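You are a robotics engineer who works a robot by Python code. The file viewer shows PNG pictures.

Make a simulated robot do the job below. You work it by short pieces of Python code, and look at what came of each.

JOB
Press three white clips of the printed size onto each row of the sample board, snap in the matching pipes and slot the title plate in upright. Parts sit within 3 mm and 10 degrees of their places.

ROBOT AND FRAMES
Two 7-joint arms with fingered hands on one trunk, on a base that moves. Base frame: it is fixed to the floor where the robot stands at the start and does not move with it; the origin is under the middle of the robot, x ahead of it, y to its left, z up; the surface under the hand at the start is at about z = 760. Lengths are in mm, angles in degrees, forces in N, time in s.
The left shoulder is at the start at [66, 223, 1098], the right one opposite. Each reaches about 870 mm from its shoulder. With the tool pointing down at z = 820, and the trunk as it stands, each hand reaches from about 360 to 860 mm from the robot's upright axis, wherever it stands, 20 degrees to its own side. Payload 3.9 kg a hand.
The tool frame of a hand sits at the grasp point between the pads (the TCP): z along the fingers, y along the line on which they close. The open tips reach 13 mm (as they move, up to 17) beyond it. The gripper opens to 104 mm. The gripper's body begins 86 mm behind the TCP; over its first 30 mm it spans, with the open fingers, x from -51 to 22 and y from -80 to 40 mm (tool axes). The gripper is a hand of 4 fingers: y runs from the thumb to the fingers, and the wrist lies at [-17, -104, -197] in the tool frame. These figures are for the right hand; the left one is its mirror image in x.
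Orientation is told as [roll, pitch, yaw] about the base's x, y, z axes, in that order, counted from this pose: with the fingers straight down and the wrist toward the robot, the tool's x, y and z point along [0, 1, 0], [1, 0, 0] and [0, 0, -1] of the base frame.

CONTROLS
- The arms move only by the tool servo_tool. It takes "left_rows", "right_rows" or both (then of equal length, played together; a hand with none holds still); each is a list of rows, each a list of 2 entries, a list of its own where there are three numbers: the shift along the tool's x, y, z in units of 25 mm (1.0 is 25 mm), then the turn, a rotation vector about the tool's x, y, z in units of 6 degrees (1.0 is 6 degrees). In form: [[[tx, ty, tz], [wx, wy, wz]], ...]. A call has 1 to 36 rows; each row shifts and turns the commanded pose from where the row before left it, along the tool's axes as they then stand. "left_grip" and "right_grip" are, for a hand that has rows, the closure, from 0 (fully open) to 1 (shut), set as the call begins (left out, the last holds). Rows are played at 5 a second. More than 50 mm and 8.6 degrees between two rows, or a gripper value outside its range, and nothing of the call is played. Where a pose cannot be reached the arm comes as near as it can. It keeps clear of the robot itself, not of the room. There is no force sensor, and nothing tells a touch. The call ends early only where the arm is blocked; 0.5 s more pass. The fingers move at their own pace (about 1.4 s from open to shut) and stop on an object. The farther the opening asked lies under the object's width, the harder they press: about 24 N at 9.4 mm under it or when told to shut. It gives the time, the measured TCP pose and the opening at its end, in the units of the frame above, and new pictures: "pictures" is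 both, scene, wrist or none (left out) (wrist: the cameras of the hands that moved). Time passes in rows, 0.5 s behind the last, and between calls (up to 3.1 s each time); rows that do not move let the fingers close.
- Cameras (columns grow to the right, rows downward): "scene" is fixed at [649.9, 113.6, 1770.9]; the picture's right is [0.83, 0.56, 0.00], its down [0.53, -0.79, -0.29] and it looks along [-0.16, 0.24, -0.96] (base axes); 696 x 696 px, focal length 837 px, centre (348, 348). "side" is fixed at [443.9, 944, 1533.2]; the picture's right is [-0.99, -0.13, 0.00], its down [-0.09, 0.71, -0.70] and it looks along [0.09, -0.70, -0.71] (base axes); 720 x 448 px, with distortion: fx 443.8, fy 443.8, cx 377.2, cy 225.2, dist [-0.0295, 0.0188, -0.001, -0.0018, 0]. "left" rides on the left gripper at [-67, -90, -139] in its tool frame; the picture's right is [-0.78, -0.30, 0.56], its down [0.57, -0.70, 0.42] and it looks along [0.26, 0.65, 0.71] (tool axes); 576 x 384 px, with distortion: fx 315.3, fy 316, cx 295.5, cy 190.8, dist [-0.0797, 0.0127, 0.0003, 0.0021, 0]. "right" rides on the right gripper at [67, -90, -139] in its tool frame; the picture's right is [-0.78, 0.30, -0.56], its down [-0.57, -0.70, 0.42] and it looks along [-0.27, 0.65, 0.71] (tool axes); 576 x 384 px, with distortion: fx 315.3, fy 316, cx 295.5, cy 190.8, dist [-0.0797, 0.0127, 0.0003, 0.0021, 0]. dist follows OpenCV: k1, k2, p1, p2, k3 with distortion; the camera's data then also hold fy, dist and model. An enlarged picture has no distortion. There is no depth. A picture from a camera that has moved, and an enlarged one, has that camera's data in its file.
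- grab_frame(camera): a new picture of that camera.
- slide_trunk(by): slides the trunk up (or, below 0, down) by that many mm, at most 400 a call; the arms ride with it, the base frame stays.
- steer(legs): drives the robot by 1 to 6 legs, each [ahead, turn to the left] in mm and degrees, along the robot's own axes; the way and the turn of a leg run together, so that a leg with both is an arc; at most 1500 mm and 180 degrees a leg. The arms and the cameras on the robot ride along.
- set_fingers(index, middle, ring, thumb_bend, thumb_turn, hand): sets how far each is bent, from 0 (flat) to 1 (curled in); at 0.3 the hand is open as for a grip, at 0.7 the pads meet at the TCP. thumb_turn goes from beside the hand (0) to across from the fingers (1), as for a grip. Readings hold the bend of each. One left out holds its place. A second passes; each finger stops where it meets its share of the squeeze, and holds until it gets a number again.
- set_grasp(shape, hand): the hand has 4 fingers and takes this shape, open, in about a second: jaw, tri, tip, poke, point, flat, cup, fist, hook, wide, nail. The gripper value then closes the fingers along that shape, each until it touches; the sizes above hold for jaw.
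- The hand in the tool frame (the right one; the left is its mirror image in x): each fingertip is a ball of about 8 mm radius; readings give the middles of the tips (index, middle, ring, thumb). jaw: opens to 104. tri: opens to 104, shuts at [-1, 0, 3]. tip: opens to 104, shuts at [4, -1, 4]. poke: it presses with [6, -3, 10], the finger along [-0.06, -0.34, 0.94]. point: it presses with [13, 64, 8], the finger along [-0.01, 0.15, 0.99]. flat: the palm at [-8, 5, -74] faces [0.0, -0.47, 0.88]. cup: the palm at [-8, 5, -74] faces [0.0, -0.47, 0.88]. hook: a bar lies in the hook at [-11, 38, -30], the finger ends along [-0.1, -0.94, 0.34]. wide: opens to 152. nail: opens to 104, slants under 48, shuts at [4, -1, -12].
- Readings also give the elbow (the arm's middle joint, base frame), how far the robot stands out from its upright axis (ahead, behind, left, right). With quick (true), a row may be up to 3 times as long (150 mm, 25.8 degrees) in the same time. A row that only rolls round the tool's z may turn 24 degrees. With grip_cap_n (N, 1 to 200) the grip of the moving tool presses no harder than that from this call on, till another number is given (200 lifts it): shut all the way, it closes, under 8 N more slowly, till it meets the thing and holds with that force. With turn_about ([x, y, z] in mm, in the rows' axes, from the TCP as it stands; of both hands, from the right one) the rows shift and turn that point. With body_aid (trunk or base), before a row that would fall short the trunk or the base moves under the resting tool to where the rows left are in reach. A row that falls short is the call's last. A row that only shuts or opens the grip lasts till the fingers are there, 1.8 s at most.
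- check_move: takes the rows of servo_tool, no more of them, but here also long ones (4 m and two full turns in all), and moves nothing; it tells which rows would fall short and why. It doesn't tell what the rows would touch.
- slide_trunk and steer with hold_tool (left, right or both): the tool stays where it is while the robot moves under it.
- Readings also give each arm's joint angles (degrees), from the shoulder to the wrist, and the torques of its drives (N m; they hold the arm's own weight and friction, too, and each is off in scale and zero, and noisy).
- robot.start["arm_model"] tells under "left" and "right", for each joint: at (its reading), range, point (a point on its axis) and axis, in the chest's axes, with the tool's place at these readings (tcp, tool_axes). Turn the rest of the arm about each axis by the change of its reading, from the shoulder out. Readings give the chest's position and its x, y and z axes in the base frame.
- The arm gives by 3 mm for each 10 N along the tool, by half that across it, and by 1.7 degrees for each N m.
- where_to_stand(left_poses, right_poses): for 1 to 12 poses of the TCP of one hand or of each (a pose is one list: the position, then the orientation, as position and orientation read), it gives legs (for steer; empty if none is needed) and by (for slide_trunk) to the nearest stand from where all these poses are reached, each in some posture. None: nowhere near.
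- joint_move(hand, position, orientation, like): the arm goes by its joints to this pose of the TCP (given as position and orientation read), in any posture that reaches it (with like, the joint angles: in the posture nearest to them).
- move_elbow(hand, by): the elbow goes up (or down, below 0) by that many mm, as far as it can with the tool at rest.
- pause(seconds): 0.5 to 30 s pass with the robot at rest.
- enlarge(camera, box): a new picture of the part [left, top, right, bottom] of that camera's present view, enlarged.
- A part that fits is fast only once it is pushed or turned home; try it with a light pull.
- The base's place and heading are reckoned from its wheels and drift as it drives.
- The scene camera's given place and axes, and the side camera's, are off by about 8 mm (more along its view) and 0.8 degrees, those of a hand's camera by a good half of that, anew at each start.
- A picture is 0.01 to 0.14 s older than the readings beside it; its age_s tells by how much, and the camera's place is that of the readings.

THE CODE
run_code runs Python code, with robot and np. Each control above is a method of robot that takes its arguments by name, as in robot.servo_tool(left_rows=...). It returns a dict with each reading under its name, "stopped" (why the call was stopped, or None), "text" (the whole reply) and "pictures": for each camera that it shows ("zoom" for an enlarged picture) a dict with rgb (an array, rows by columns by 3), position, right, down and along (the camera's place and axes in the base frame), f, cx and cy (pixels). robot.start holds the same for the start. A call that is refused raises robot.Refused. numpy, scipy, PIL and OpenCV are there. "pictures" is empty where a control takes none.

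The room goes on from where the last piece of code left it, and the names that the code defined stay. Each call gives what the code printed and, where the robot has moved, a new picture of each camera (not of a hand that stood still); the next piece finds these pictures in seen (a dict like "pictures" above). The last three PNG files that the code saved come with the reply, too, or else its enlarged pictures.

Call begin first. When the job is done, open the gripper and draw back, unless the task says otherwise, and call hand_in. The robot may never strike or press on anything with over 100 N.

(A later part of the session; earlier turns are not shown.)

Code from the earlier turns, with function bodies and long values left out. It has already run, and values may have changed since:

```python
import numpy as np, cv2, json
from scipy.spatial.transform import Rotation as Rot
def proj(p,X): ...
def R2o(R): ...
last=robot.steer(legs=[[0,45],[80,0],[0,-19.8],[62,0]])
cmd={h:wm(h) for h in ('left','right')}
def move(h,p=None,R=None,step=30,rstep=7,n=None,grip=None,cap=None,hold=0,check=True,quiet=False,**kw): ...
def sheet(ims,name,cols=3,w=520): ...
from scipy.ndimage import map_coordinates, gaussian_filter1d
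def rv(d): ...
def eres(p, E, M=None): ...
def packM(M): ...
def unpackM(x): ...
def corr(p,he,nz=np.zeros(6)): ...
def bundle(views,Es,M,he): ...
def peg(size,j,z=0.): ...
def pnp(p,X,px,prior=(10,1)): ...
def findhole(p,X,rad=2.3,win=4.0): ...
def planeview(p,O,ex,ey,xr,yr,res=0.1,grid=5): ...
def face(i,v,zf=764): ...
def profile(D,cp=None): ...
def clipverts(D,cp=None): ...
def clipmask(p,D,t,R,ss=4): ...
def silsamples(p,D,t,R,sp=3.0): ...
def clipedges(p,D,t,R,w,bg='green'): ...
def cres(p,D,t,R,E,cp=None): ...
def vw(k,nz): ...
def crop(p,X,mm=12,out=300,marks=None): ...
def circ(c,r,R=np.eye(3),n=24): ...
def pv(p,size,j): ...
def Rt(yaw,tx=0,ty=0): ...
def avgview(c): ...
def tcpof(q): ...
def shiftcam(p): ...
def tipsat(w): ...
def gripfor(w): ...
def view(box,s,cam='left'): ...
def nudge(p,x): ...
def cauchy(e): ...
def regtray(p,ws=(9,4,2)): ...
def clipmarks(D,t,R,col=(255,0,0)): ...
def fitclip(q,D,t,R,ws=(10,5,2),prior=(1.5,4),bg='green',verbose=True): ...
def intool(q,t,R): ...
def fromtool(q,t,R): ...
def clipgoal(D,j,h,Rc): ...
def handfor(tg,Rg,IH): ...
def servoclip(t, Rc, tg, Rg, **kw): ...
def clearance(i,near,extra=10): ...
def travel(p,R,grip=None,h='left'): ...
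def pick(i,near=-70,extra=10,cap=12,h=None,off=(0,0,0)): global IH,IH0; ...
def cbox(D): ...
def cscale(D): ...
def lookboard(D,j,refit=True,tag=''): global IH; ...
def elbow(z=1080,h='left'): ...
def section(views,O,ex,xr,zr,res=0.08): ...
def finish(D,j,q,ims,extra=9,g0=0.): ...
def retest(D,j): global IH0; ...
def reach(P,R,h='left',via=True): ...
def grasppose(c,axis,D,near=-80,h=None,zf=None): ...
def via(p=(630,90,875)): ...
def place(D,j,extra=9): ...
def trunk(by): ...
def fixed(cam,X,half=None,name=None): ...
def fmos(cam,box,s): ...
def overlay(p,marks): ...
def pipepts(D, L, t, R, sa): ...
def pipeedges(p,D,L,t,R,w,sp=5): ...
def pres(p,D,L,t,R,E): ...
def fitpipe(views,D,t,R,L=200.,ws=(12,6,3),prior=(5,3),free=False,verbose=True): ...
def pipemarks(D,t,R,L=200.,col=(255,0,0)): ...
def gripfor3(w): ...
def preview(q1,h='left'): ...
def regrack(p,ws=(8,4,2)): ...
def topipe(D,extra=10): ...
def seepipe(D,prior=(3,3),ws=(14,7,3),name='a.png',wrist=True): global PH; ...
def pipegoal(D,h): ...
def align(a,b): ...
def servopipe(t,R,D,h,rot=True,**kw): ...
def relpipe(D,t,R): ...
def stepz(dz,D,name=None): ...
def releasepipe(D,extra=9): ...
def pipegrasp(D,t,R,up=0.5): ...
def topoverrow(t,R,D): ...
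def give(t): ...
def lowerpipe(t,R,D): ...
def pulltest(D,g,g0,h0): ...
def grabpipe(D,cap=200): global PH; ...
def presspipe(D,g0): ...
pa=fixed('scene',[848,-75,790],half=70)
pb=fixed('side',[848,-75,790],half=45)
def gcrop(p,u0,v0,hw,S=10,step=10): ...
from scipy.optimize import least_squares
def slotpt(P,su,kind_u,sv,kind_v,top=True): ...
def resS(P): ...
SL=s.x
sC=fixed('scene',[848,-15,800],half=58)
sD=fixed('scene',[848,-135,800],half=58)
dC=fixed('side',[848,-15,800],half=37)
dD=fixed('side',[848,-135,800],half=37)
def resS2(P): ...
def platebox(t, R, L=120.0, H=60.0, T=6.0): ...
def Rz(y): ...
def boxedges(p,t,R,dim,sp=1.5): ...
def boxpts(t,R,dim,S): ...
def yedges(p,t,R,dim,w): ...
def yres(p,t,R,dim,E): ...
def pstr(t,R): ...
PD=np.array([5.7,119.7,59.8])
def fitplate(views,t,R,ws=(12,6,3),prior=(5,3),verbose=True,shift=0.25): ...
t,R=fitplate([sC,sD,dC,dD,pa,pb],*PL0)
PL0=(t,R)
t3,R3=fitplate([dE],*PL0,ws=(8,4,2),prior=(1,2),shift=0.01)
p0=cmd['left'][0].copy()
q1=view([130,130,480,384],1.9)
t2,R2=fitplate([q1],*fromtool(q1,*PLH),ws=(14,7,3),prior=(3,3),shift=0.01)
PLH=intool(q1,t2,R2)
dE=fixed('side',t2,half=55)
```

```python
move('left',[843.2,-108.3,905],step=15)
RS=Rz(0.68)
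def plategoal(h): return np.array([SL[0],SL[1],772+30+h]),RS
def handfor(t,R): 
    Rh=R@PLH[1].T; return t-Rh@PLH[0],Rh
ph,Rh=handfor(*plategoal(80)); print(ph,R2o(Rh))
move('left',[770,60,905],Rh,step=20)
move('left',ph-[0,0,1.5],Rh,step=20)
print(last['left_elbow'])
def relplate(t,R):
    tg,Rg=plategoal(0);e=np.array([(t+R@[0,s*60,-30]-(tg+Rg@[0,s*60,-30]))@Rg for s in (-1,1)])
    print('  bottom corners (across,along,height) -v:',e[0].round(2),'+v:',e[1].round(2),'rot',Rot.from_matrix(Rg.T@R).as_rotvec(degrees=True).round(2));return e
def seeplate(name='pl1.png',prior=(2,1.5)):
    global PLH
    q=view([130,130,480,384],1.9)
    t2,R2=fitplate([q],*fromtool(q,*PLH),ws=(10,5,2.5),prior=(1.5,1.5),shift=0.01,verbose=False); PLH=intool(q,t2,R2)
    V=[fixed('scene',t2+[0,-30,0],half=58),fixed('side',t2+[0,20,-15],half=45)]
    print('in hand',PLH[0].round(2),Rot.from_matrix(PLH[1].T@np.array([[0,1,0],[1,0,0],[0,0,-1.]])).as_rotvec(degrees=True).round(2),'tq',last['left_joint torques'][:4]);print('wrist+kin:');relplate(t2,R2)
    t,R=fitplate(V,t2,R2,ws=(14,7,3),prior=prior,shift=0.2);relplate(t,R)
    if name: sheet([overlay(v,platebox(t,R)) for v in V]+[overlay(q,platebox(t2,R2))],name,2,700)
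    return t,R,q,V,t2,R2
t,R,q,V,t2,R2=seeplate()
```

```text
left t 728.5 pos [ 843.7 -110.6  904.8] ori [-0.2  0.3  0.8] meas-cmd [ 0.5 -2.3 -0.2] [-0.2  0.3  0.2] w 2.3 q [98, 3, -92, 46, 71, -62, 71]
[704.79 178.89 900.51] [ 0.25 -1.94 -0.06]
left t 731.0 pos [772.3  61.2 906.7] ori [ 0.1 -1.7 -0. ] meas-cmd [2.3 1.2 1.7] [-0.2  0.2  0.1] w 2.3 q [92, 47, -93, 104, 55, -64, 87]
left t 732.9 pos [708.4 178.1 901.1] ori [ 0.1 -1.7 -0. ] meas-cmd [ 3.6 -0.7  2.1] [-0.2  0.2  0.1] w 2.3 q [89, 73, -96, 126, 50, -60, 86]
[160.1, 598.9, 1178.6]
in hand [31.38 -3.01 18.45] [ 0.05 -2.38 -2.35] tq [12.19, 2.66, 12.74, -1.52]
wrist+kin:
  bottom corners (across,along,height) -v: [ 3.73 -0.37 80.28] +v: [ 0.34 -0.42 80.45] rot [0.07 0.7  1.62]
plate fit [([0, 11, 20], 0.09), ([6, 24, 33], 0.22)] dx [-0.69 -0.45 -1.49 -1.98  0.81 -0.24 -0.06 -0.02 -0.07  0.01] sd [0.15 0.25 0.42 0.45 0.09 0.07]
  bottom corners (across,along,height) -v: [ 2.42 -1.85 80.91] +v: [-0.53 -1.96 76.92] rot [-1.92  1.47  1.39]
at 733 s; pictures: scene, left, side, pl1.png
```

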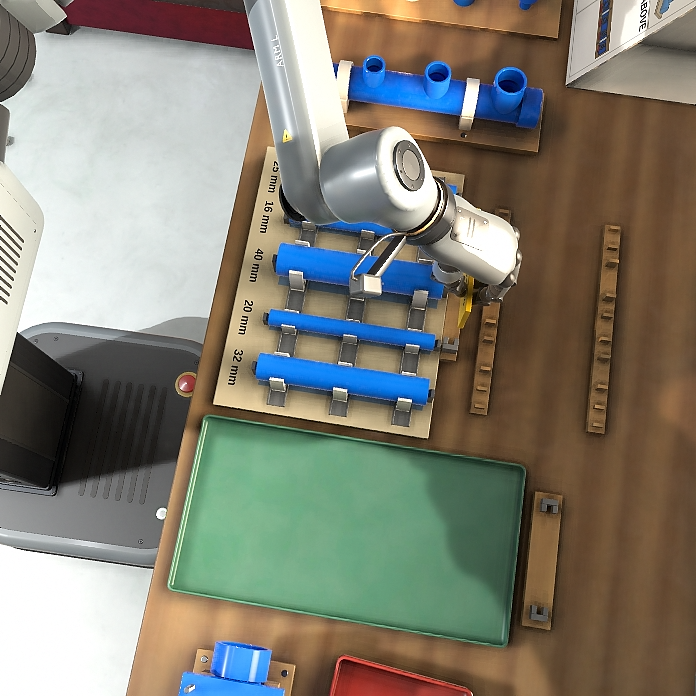

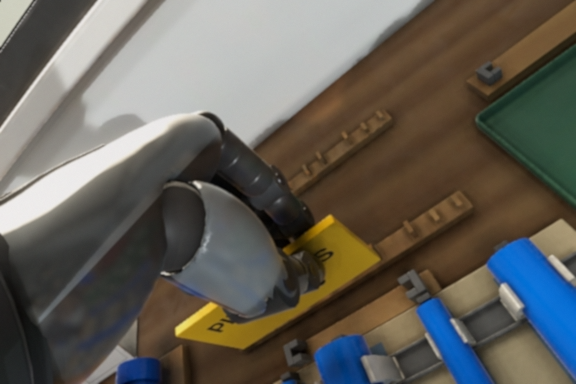

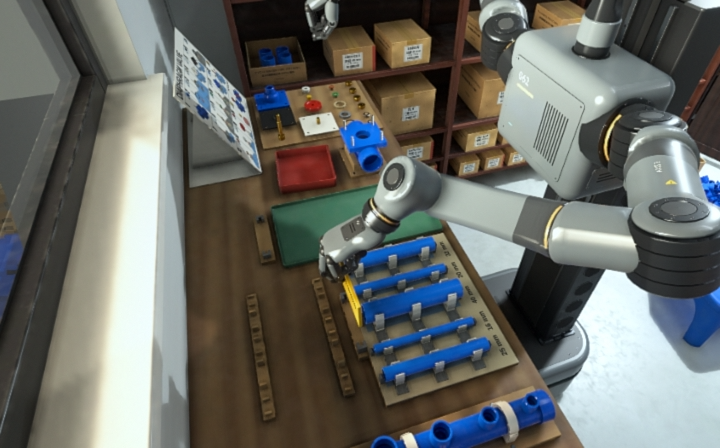

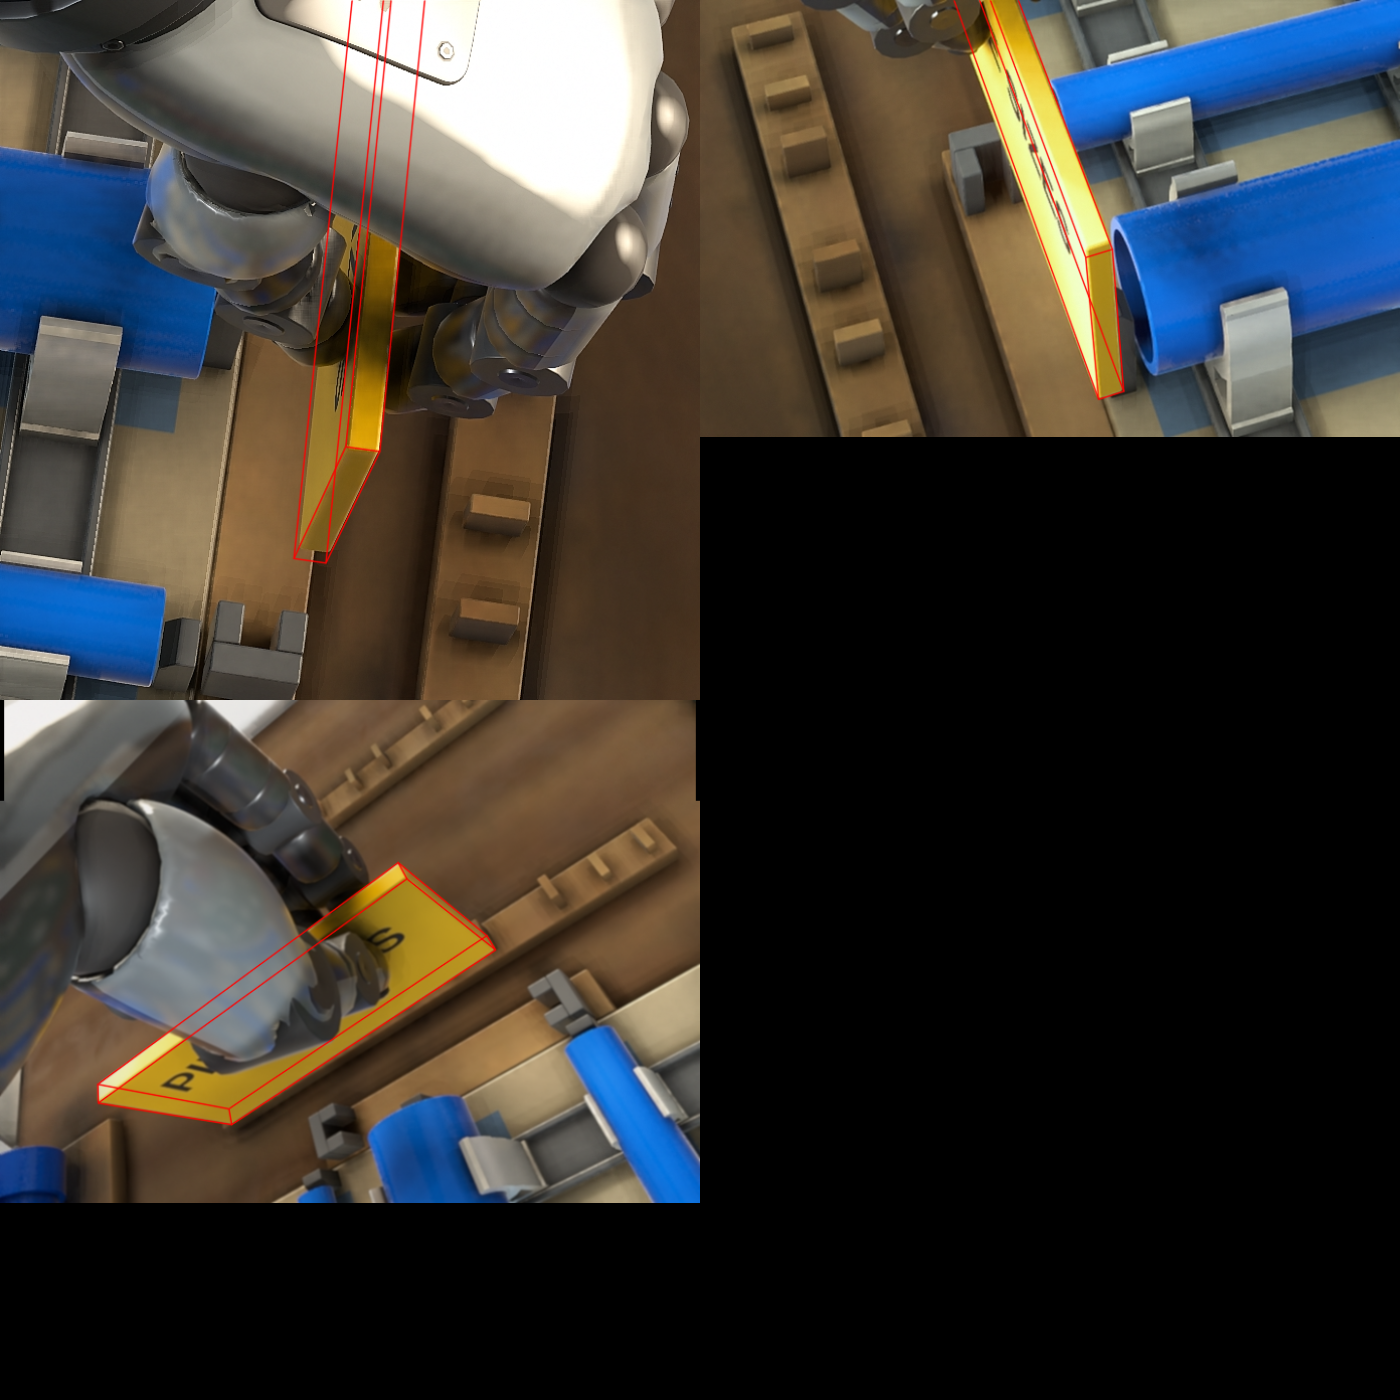

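```python
def yedges(p,t,R,dim,w):
    S=boxedges(p,t,R,dim);X=boxpts(t,R,dim,S);P0=proj(p,X);d=proj(p,X+R.T[S[:,3].astype(int)]*0.5)-P0
    d/=np.linalg.norm(d,axis=1)[:,None];N=np.c_[d[:,1],-d[:,0]];N*=np.sign(((P0-proj(p,t))*N).sum(1))[:,None]
    if 'sm' not in p or p['sm'].shape!=p['rgb'].shape: p['sm']=cv2.GaussianBlur(p['rgb'].astype(np.float32),(0,0),0.6)
    ts=np.arange(-w-4,w+4.01,0.25);q=P0[:,None]+ts[None,:,None]*N[:,None,:]
    c=np.stack([map_coordinates(p['sm'][...,k],[q[...,1]-.5,q[...,0]-.5],order=1,cval=0) for k in range(3)],-1);out=[]
    for k in range(len(S)):
        if c[k].sum(1).min()<5: continue
        y=(c[k,:,1]-c[k,:,2])/(c[k,:,1]+c[k,:,2]+6);yy=c[k,:,1]-c[k,:,2]-0.8*abs(c[k,:,0]-c[k,:,1]);yy=np.maximum(yy,-10)
        g=-np.gradient(gaussian_filter1d(np.minimum(yy,70),3));i=16+np.argmax(g[16:-16])
        a=yy[i-13:i-8].mean();b=yy[i+9:i+14].mean()
        if y[i-13:i-8].mean()<0.25 or a<28 or b>40 or a-b<20: continue
        ca=c[k,i-13:i-8].mean(0);cb=c[k,i+9:i+14].mean(0);seg=(c[k,i-9:i+10]-(ca+cb)/2)@(ca-cb);z=np.where((seg[:-1]>0)&(seg[1:]<=0))[0]
        if len(z)!=1: continue
        tt=ts[i-9+z[0]]+0.25*seg[z[0]]/(seg[z[0]]-seg[z[0]+1]);out.append((*S[k],*(P0[k]+tt*N[k]),*N[k]))
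    return np.array(out).reshape(-1,8)
t,R=fitplate(V,t2,R2,ws=(14,7,3),prior=(2,0.7),shift=0.2);relplate(t,R)
def slotmarks(P=SL,col=(0,255,0)):
    M=[]
    for sv in (-1,1):
        pts=[(-1,'o','e'),(1,'o','e'),(1,'o','c'),(1,'i','c'),(1,'i','j'),(-1,'i','j'),(-1,'i','c'),(-1,'o','c'),(-1,'o','e')]
        M.append((np.array([slotpt(P,a,b,sv,c) for a,b,c in pts]),col))
    return M
def goplate(t,R,h,gain=1.0,rot=True,step=8,**kw):
    # shift the commanded pose so that the plate seen at (t,R) goes to the goal at height h
    tg,Rg=plategoal(h);p0,Ra=cmd['left'];dR=Rg@R.T if rot else np.eye(3)
    bt=t-R[:,2]*30;bg=tg-Rg[:,2]*30
    d=bg-bt;d[:2]*=gain
    move('left',bt+d+dR@(p0-bt),dR@Ra,step=step,**kw)
goplate(t2,R2,45)
t,R,q,V,t2,R2=seeplate(name=None,prior=(2,0.7))
goplate(t2,R2,29,step=5)
t,R,q,V,t2,R2=seeplate(name=None,prior=(2,0.7))
sheet([overlay(v,platebox(t,R)+slotmarks()) for v in V]+[overlay(q,platebox(t2,R2)+slotmarks())],'pl1.png',2,700)
```

```text
plate fit [([6, 48, 38], 0.16), ([6, 96, 38], 0.22)] dx [-0.35  0.66 -0.15 -0.06  0.23  0.02 -0.23 -0.09 -0.25  0.03] sd [0.14 0.16 0.33 0.25 0.05 0.06]
  bottom corners (across,along,height) -v: [ 3.26  0.24 80.21] +v: [-0.16  0.19 80.25] rot [0.01 0.93 1.63]
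left t 734.3 pos [703.7 179.1 865.4] ori [ 0.3 -2.6 -1.9] meas-cmd [ 2.4 -0.2  1.7] [ 0.1  0.  -0.2] w 1.2 q [84, 72, -97, 126, 41, -57, 88]
in hand [31.15 -3.32 17.84] [-0.23 -2.1  -2.32] tq [11.69, 3.15, 12.11, -0.72]
wrist+kin:
  bottom corners (across,along,height) -v: [-1.16  0.29 44.68] +v: [-0.58  0.28 45.68] rot [ 0.48 -0.5  -0.28]
plate fit [([6, 45, 35], 0.3), ([6, 111, 38], 0.26)] dx [ 0.    0.95  0.31 -0.01  0.14  0.11 -0.23 -0.09 -0.25  0.03] sd [0.14 0.17 0.35 0.34 0.05 0.06]
  bottom corners (across,along,height) -v: [-1.11  1.22 45.01] +v: [-0.76  1.22 45.98] rot [ 0.46 -0.36 -0.17]
left t 735.3 pos [703.1 179.2 849.5] ori [-0.3 -2.1 -1.4] meas-cmd [ 0.4 -0.3  1.8] [-0.   0.1 -0. ] w 1.2 q [82, 71, -97, 124, 40, -56, 90]
in hand [31.24 -3.29 17.97] [-0.3  -2.22 -2.37] tq [11.56, 3.16, 12.34, -0.37]
wrist+kin:
  bottom corners (across,along,height) -v: [-1.16  0.38 29.5 ] +v: [-1.75  0.37 29.52] rot [0.01 0.13 0.28]
plate fit [([6, 45, 36], 0.19), ([6, 113, 38], 0.23)] dx [ 0.12  0.05  0.19 -0.22 -0.02  0.12 -0.22 -0.07 -0.23  0.03] sd [0.14 0.16 0.35 0.32 0.05 0.06]
  bottom corners (across,along,height) -v: [-0.9   0.32 29.93] +v: [-1.75  0.31 29.48] rot [-0.21  0.11  0.4 ]
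at 735 s; pictures: scene, left, side, pl1.png
```

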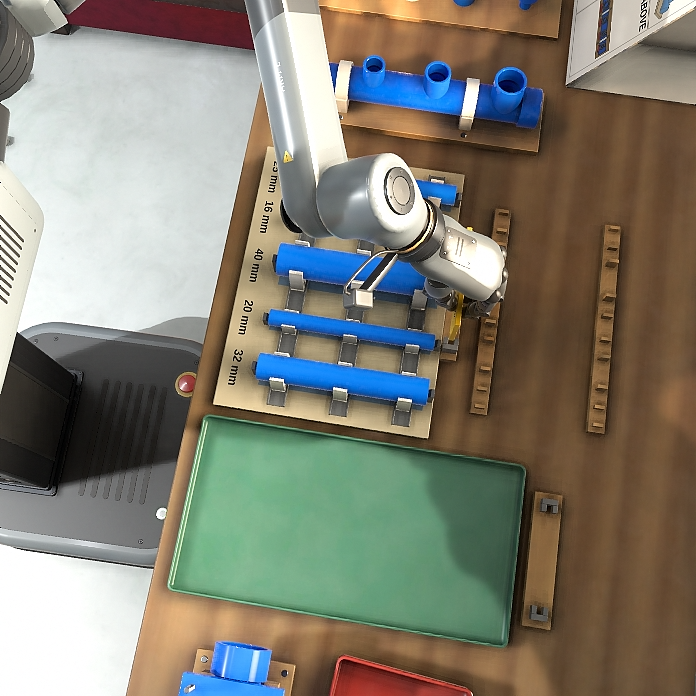

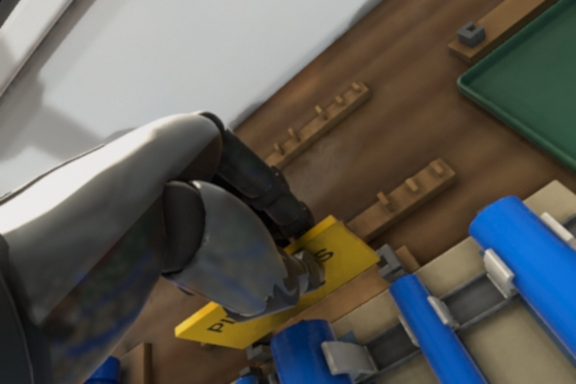

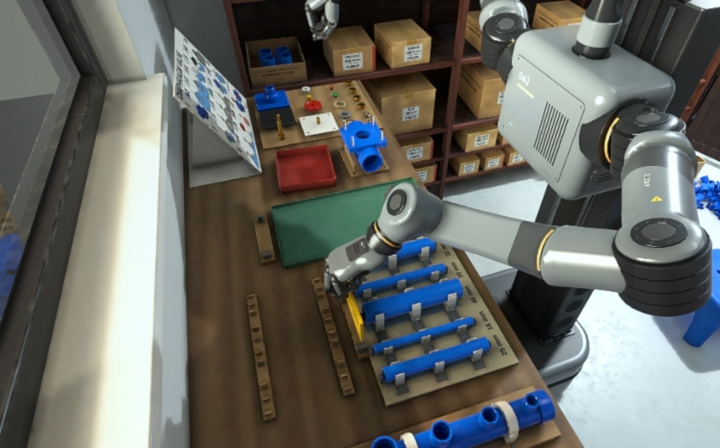

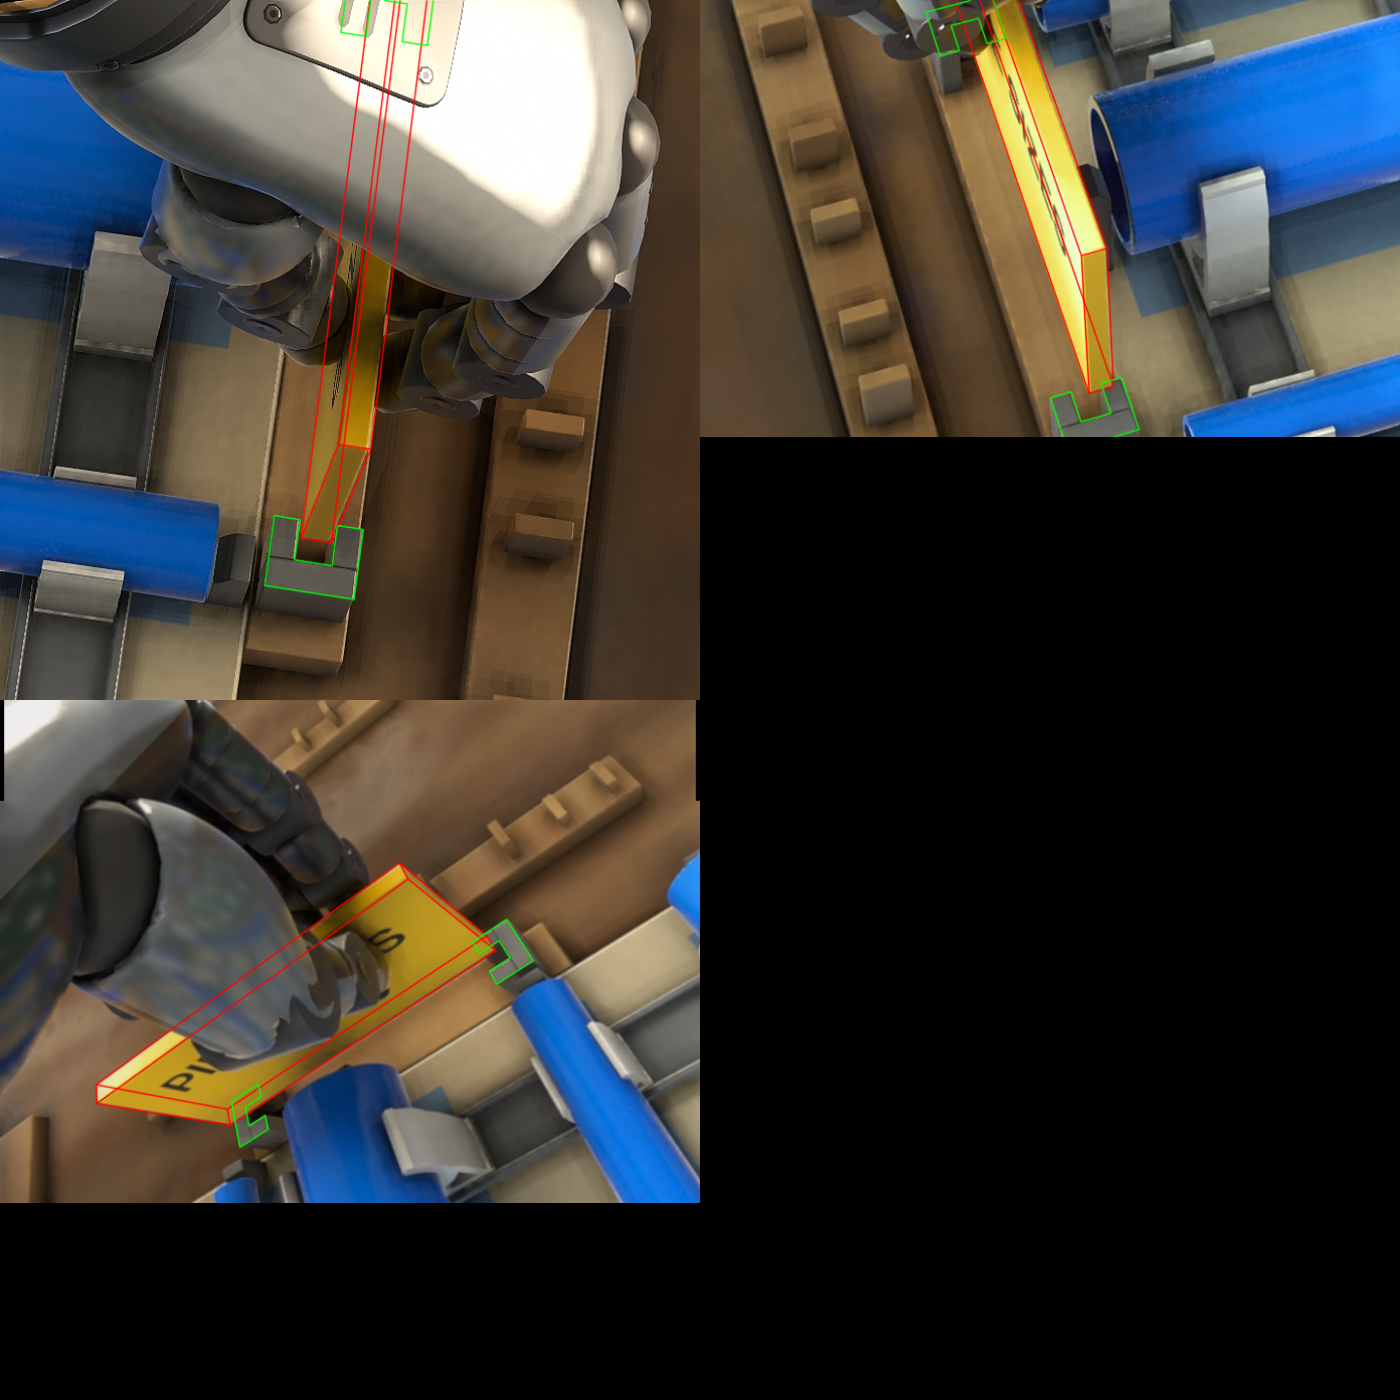

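```python
goplate(t,R,21,step=3,hold=1)
for k in range(4):
    t,R,q,V,t2,R2=seeplate(name=None,prior=(2,0.5))
    e=relplate(t,R)
    if abs(e[:,:2]).max()<0.3: break
    goplate(t,R,20.5,gain=0.8,step=3,hold=1)
else:
    t,R,q,V,t2,R2=seeplate(name=None,prior=(2,0.5))
sheet([overlay(v,platebox(t,R)+slotmarks()) for v in V]+[overlay(q,platebox(t2,R2)+slotmarks())],'pl1.png',2,700)
```

```text
left t 736.3 pos [703.6 178.8 841. ] ori [-0.2 -2.1 -1.8] meas-cmd [-0.1 -0.2  2.1] [-0.1  0.2 -0. ] w 1.2 q [81, 70, -98, 123, 38, -55, 90]
in hand [31.39 -3.08 18.18] [-0.42 -2.03 -2.52] tq [12.01, 2.95, 12.27, -0.29]
wrist+kin:
  bottom corners (across,along,height) -v: [-0.98  0.15 20.08] +v: [-0.93  0.15 20.37] rot [ 0.14 -0.03 -0.02]
plate fit [([0, 42, 33], 0.14), ([6, 114, 38], 0.26)] dx [ 1.05  0.17  0.06 -0.36  0.2  -0.01 -0.24 -0.08 -0.27  0.03] sd [0.14 0.22 0.42 0.33 0.05 0.06]
  bottom corners (across,along,height) -v: [-0.05  0.12 20.52] +v: [ 0.03  0.12 20.06] rot [-0.22  0.17 -0.04]
  bottom corners (across,along,height) -v: [-0.05  0.12 20.52] +v: [ 0.03  0.12 20.06] rot [-0.22  0.17 -0.04]
at 736 s; pictures: scene, left, side, pl1.png
```

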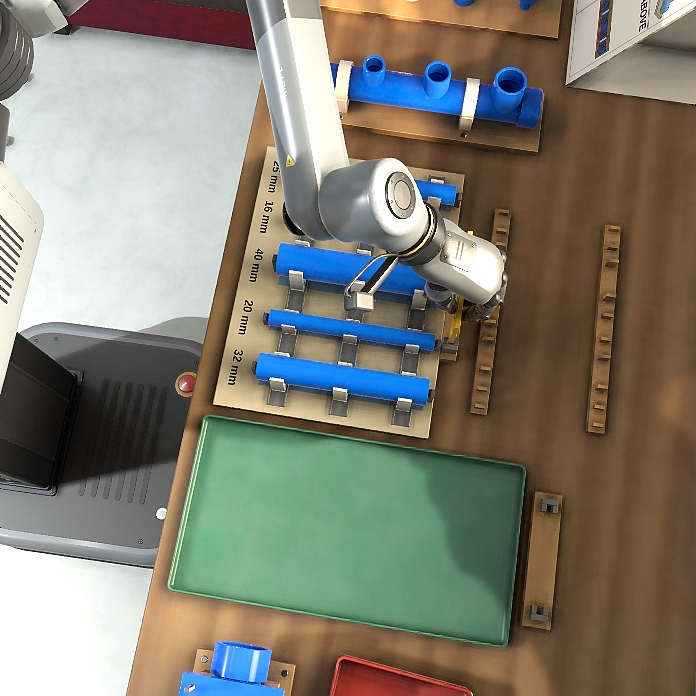

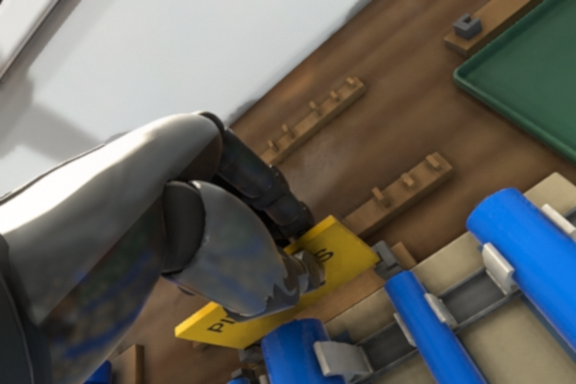

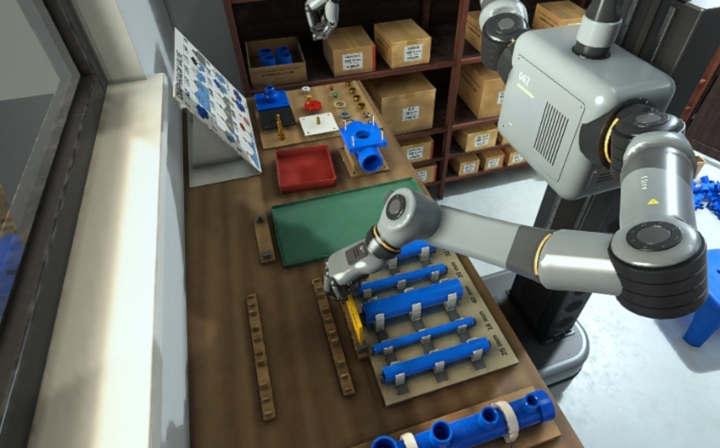

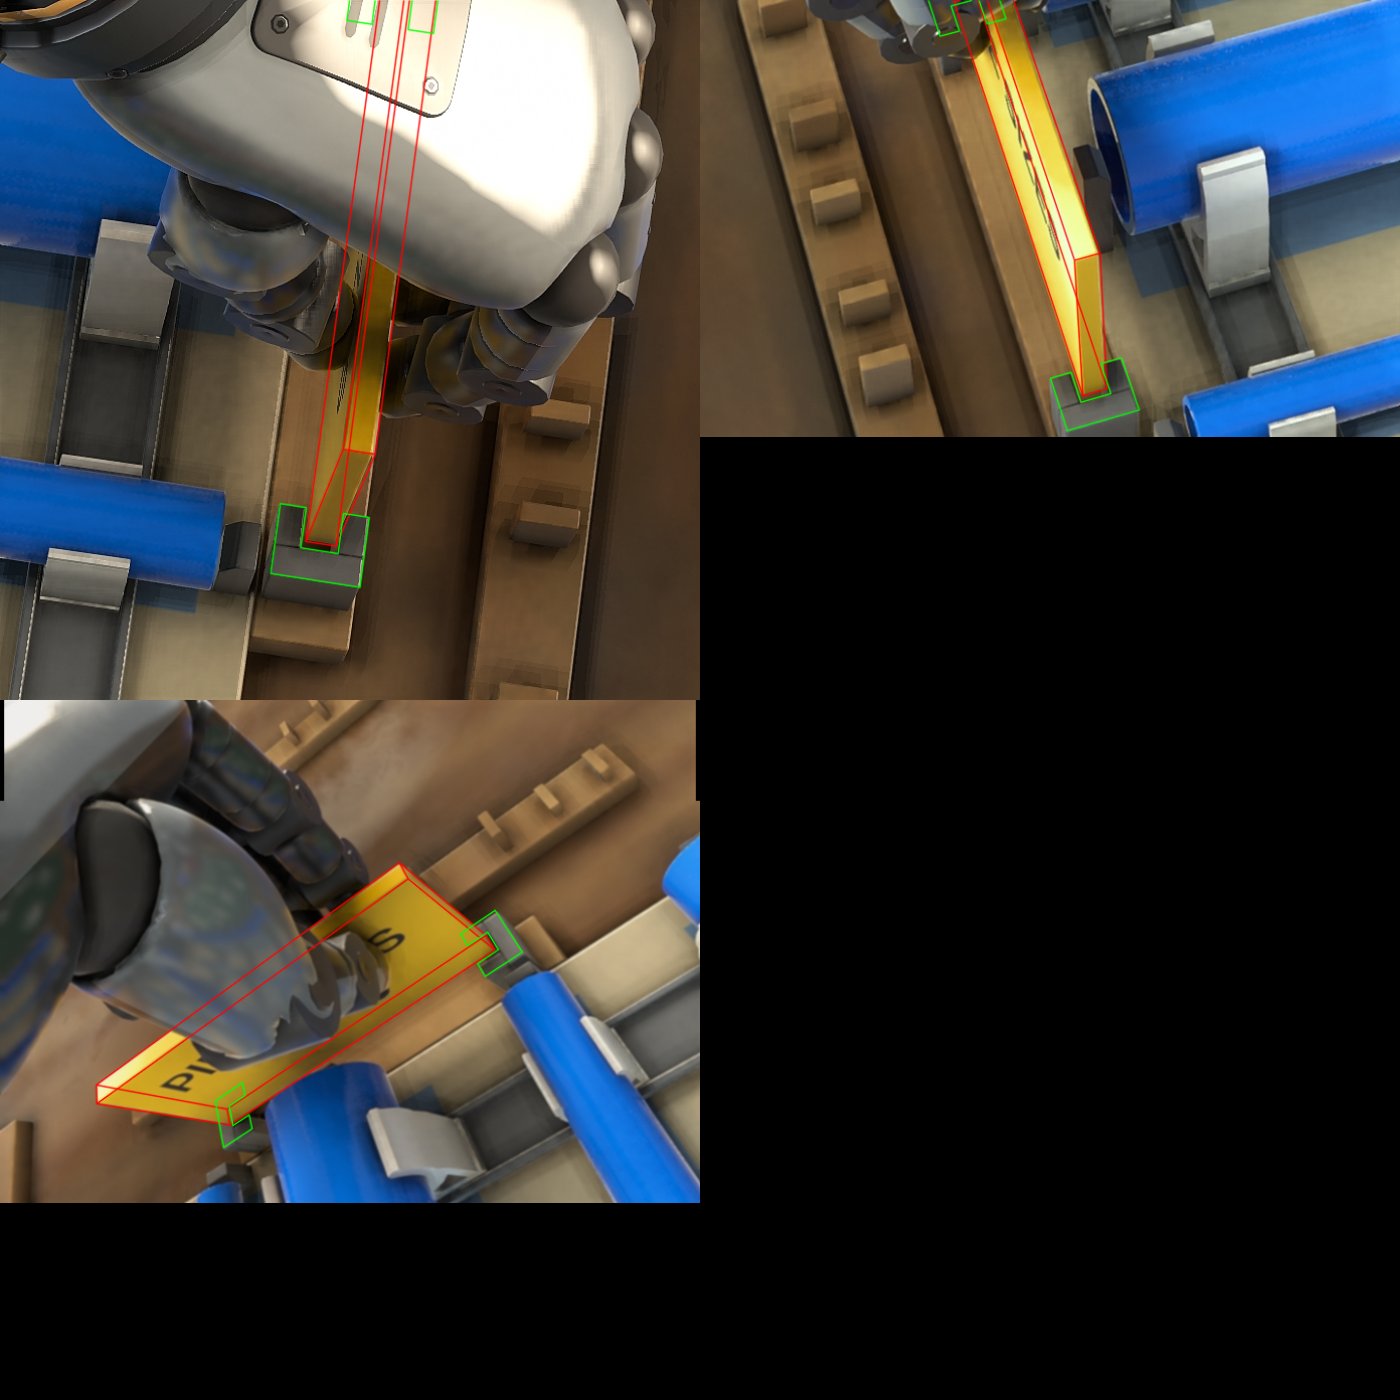

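```python
tq0=np.array(last['left_joint torques'])
move('left',cmd['left'][0]+[0,0,-5],step=1.25,hold=1)
t,R,q,V,t2,R2=seeplate(name=None,prior=(2,0.5))
print('dtq',(np.array(last['left_joint torques'])-tq0).round(2))
sheet([overlay(v,platebox(t,R)+slotmarks()) for v in V],'pl1.png',2,700)
```

```text
left t 737.3 pos [705.8 178.5 836.6] ori [-0.2 -2.1 -1.7] meas-cmd [ 2.  -0.5  2.7] [-0.1  0.2  0.1] w 1.2 q [80, 70, -98, 123, 38, -55, 90]
in hand [31.51 -2.97 18.31] [-0.56 -2.03 -2.57] tq [11.77, 3.74, 12.11, -0.2]
wrist+kin:
  bottom corners (across,along,height) -v: [ 1.16 -0.24 15.27] +v: [ 0.97 -0.24 15.83] rot [ 0.27 -0.13  0.09]
plate fit [([0, 40, 32], 0.19), ([6, 114, 37], 0.22)] dx [-0.39  0.51  0.39 -0.33  0.29 -0.08 -0.2  -0.08 -0.21  0.02] sd [0.14 0.22 0.43 0.33 0.05 0.06]
  bottom corners (across,along,height) -v: [ 0.53  0.1  16.02] +v: [ 0.52  0.1  15.88] rot [-0.06  0.15  0.01]
dtq [-0.24  0.79 -0.16  0.09  0.04 -0.01 -0.1 ]
at 737 s; pictures: scene, left, side, pl1.png
```

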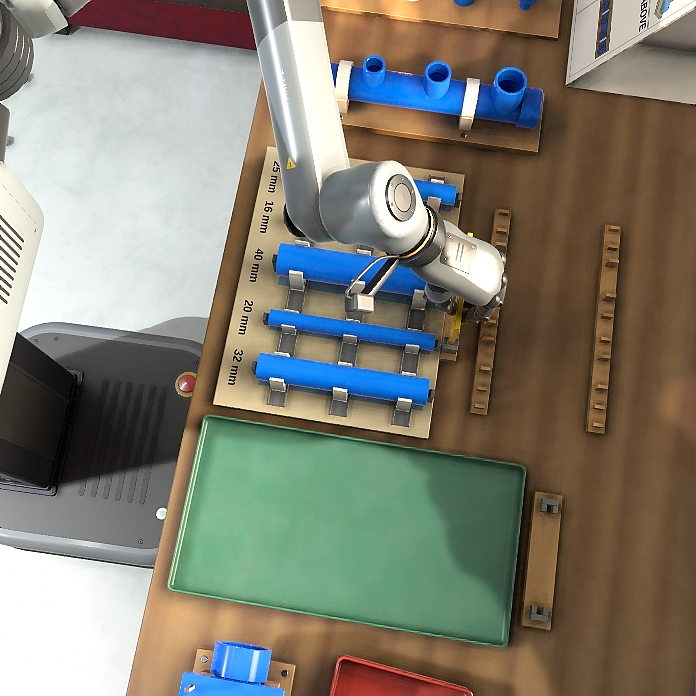

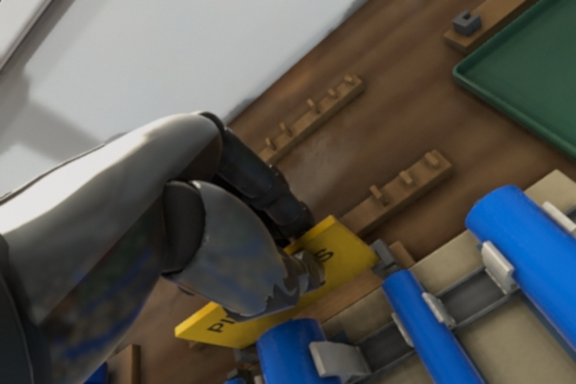

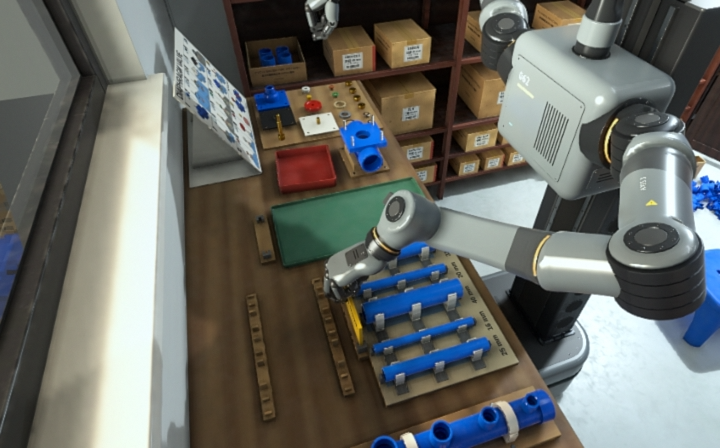

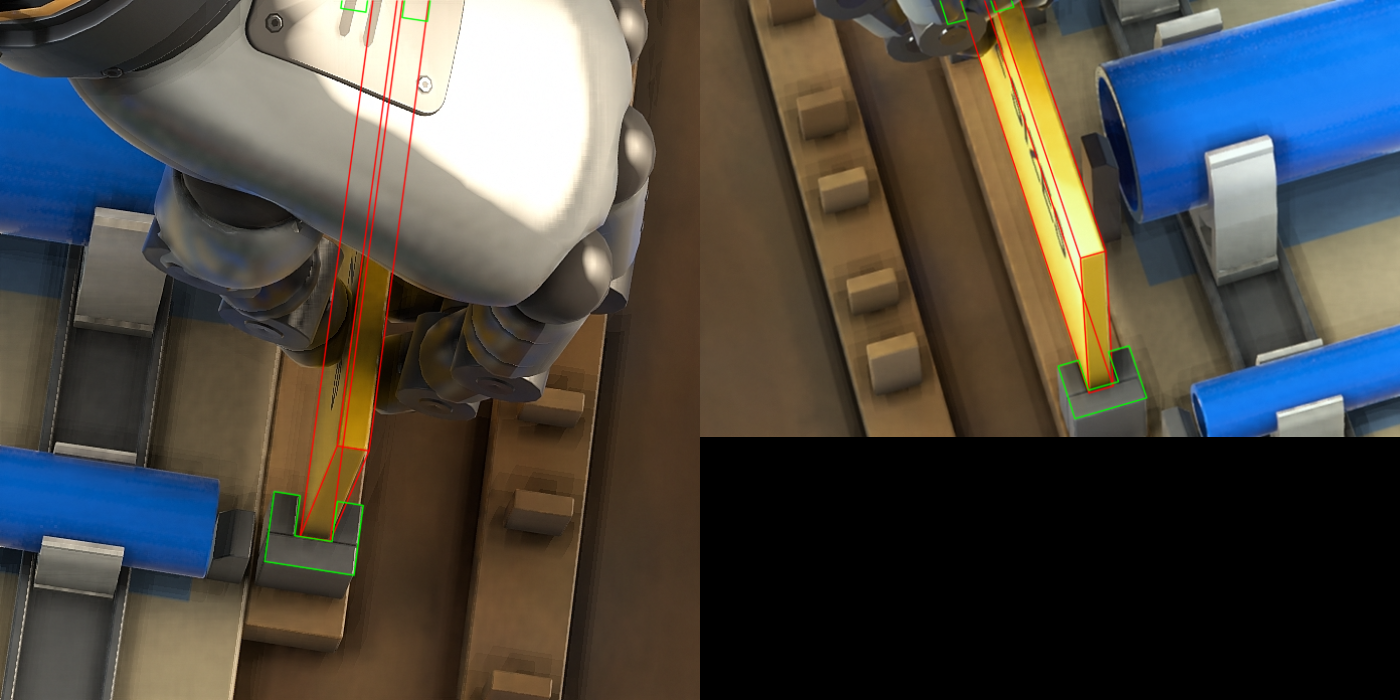

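```python
move('left',cmd['left'][0]+[-0.5,0,-7],step=1.75,hold=1)
t,R,q,V,t2,R2=seeplate(name=None,prior=(2,0.5))
print('dtq',(np.array(last['left_joint torques'])-tq0).round(2))
if abs(last['left_joint torques'][0]-tq0[0])<2.5:
    move('left',cmd['left'][0]+[0,0,-6],step=1.5,hold=1)
    t,R,q,V,t2,R2=seeplate(name=None,prior=(2,0.5))
    print('dtq',(np.array(last['left_joint torques'])-tq0).round(2))
sheet([overlay(v,platebox(t,R)+slotmarks()) for v in V]+[overlay(q,platebox(t2,R2)+slotmarks())],'pl1.png',2,700)
```

```text
left t 738.6 pos [704.7 179.2 828.7] ori [-0.2 -2.1 -1.8] meas-cmd [1.4 0.2 1.8] [-0.1  0.2 -0. ] w 1.2 q [80, 69, -99, 122, 36, -54, 91]
in hand [31.37 -3.11 18.14] [-0.45 -2.02 -2.53] tq [11.81, 2.74, 12.43, 0.14]
wrist+kin:
  bottom corners (across,along,height) -v: [0.39 0.66 8.26] +v: [0.28 0.66 8.68] rot [ 0.2  -0.08  0.05]
plate fit [([0, 32, 29], 0.15), ([0, 111, 32], 0.17)] dx [-0.27  0.39 -0.1  -0.12  0.19 -0.12 -0.14 -0.04 -0.14  0.02] sd [0.14 0.28 0.56 0.37 0.05 0.08]
  bottom corners (across,along,height) -v: [-0.1   0.99  8.28] +v: [0.04 0.99 8.45] rot [ 0.08  0.11 -0.06]
dtq [-0.2  -0.21  0.16  0.43  0.04  0.02 -0.06]
left t 739.8 pos [705.  179.1 821.9] ori [-0.2 -2.1 -1.7] meas-cmd [1.8 0.1 1. ] [-0.1  0.2  0.1] w 1.6 q [80, 69, -100, 122, 35, -54, 92]
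in hand [31.55 -2.77 18.32] [-0.34 -1.99 -2.09] tq [11.93, 3.38, 11.79, -0.26]
wrist+kin:
  bottom corners (across,along,height) -v: [0.82 0.25 1.31] +v: [1.62 0.25 1.43] rot [ 0.06 -0.12 -0.38]
plate fit [([0, 27, 25], 0.16), ([0, 105, 28], 0.12)] dx [-1.1   0.66  0.37 -0.09  0.24 -0.1  -0.1  -0.03 -0.09  0.01] sd [0.14 0.3  0.58 0.39 0.05 0.08]
  bottom corners (across,along,height) -v: [-0.52  0.88  1.77] +v: [0.49 0.87 1.69] rot [-0.04  0.12 -0.48]
dtq [-0.08  0.43 -0.48  0.03  0.06  0.01 -0.03]
at 740 s; pictures: scene, left, side, pl1.png
```

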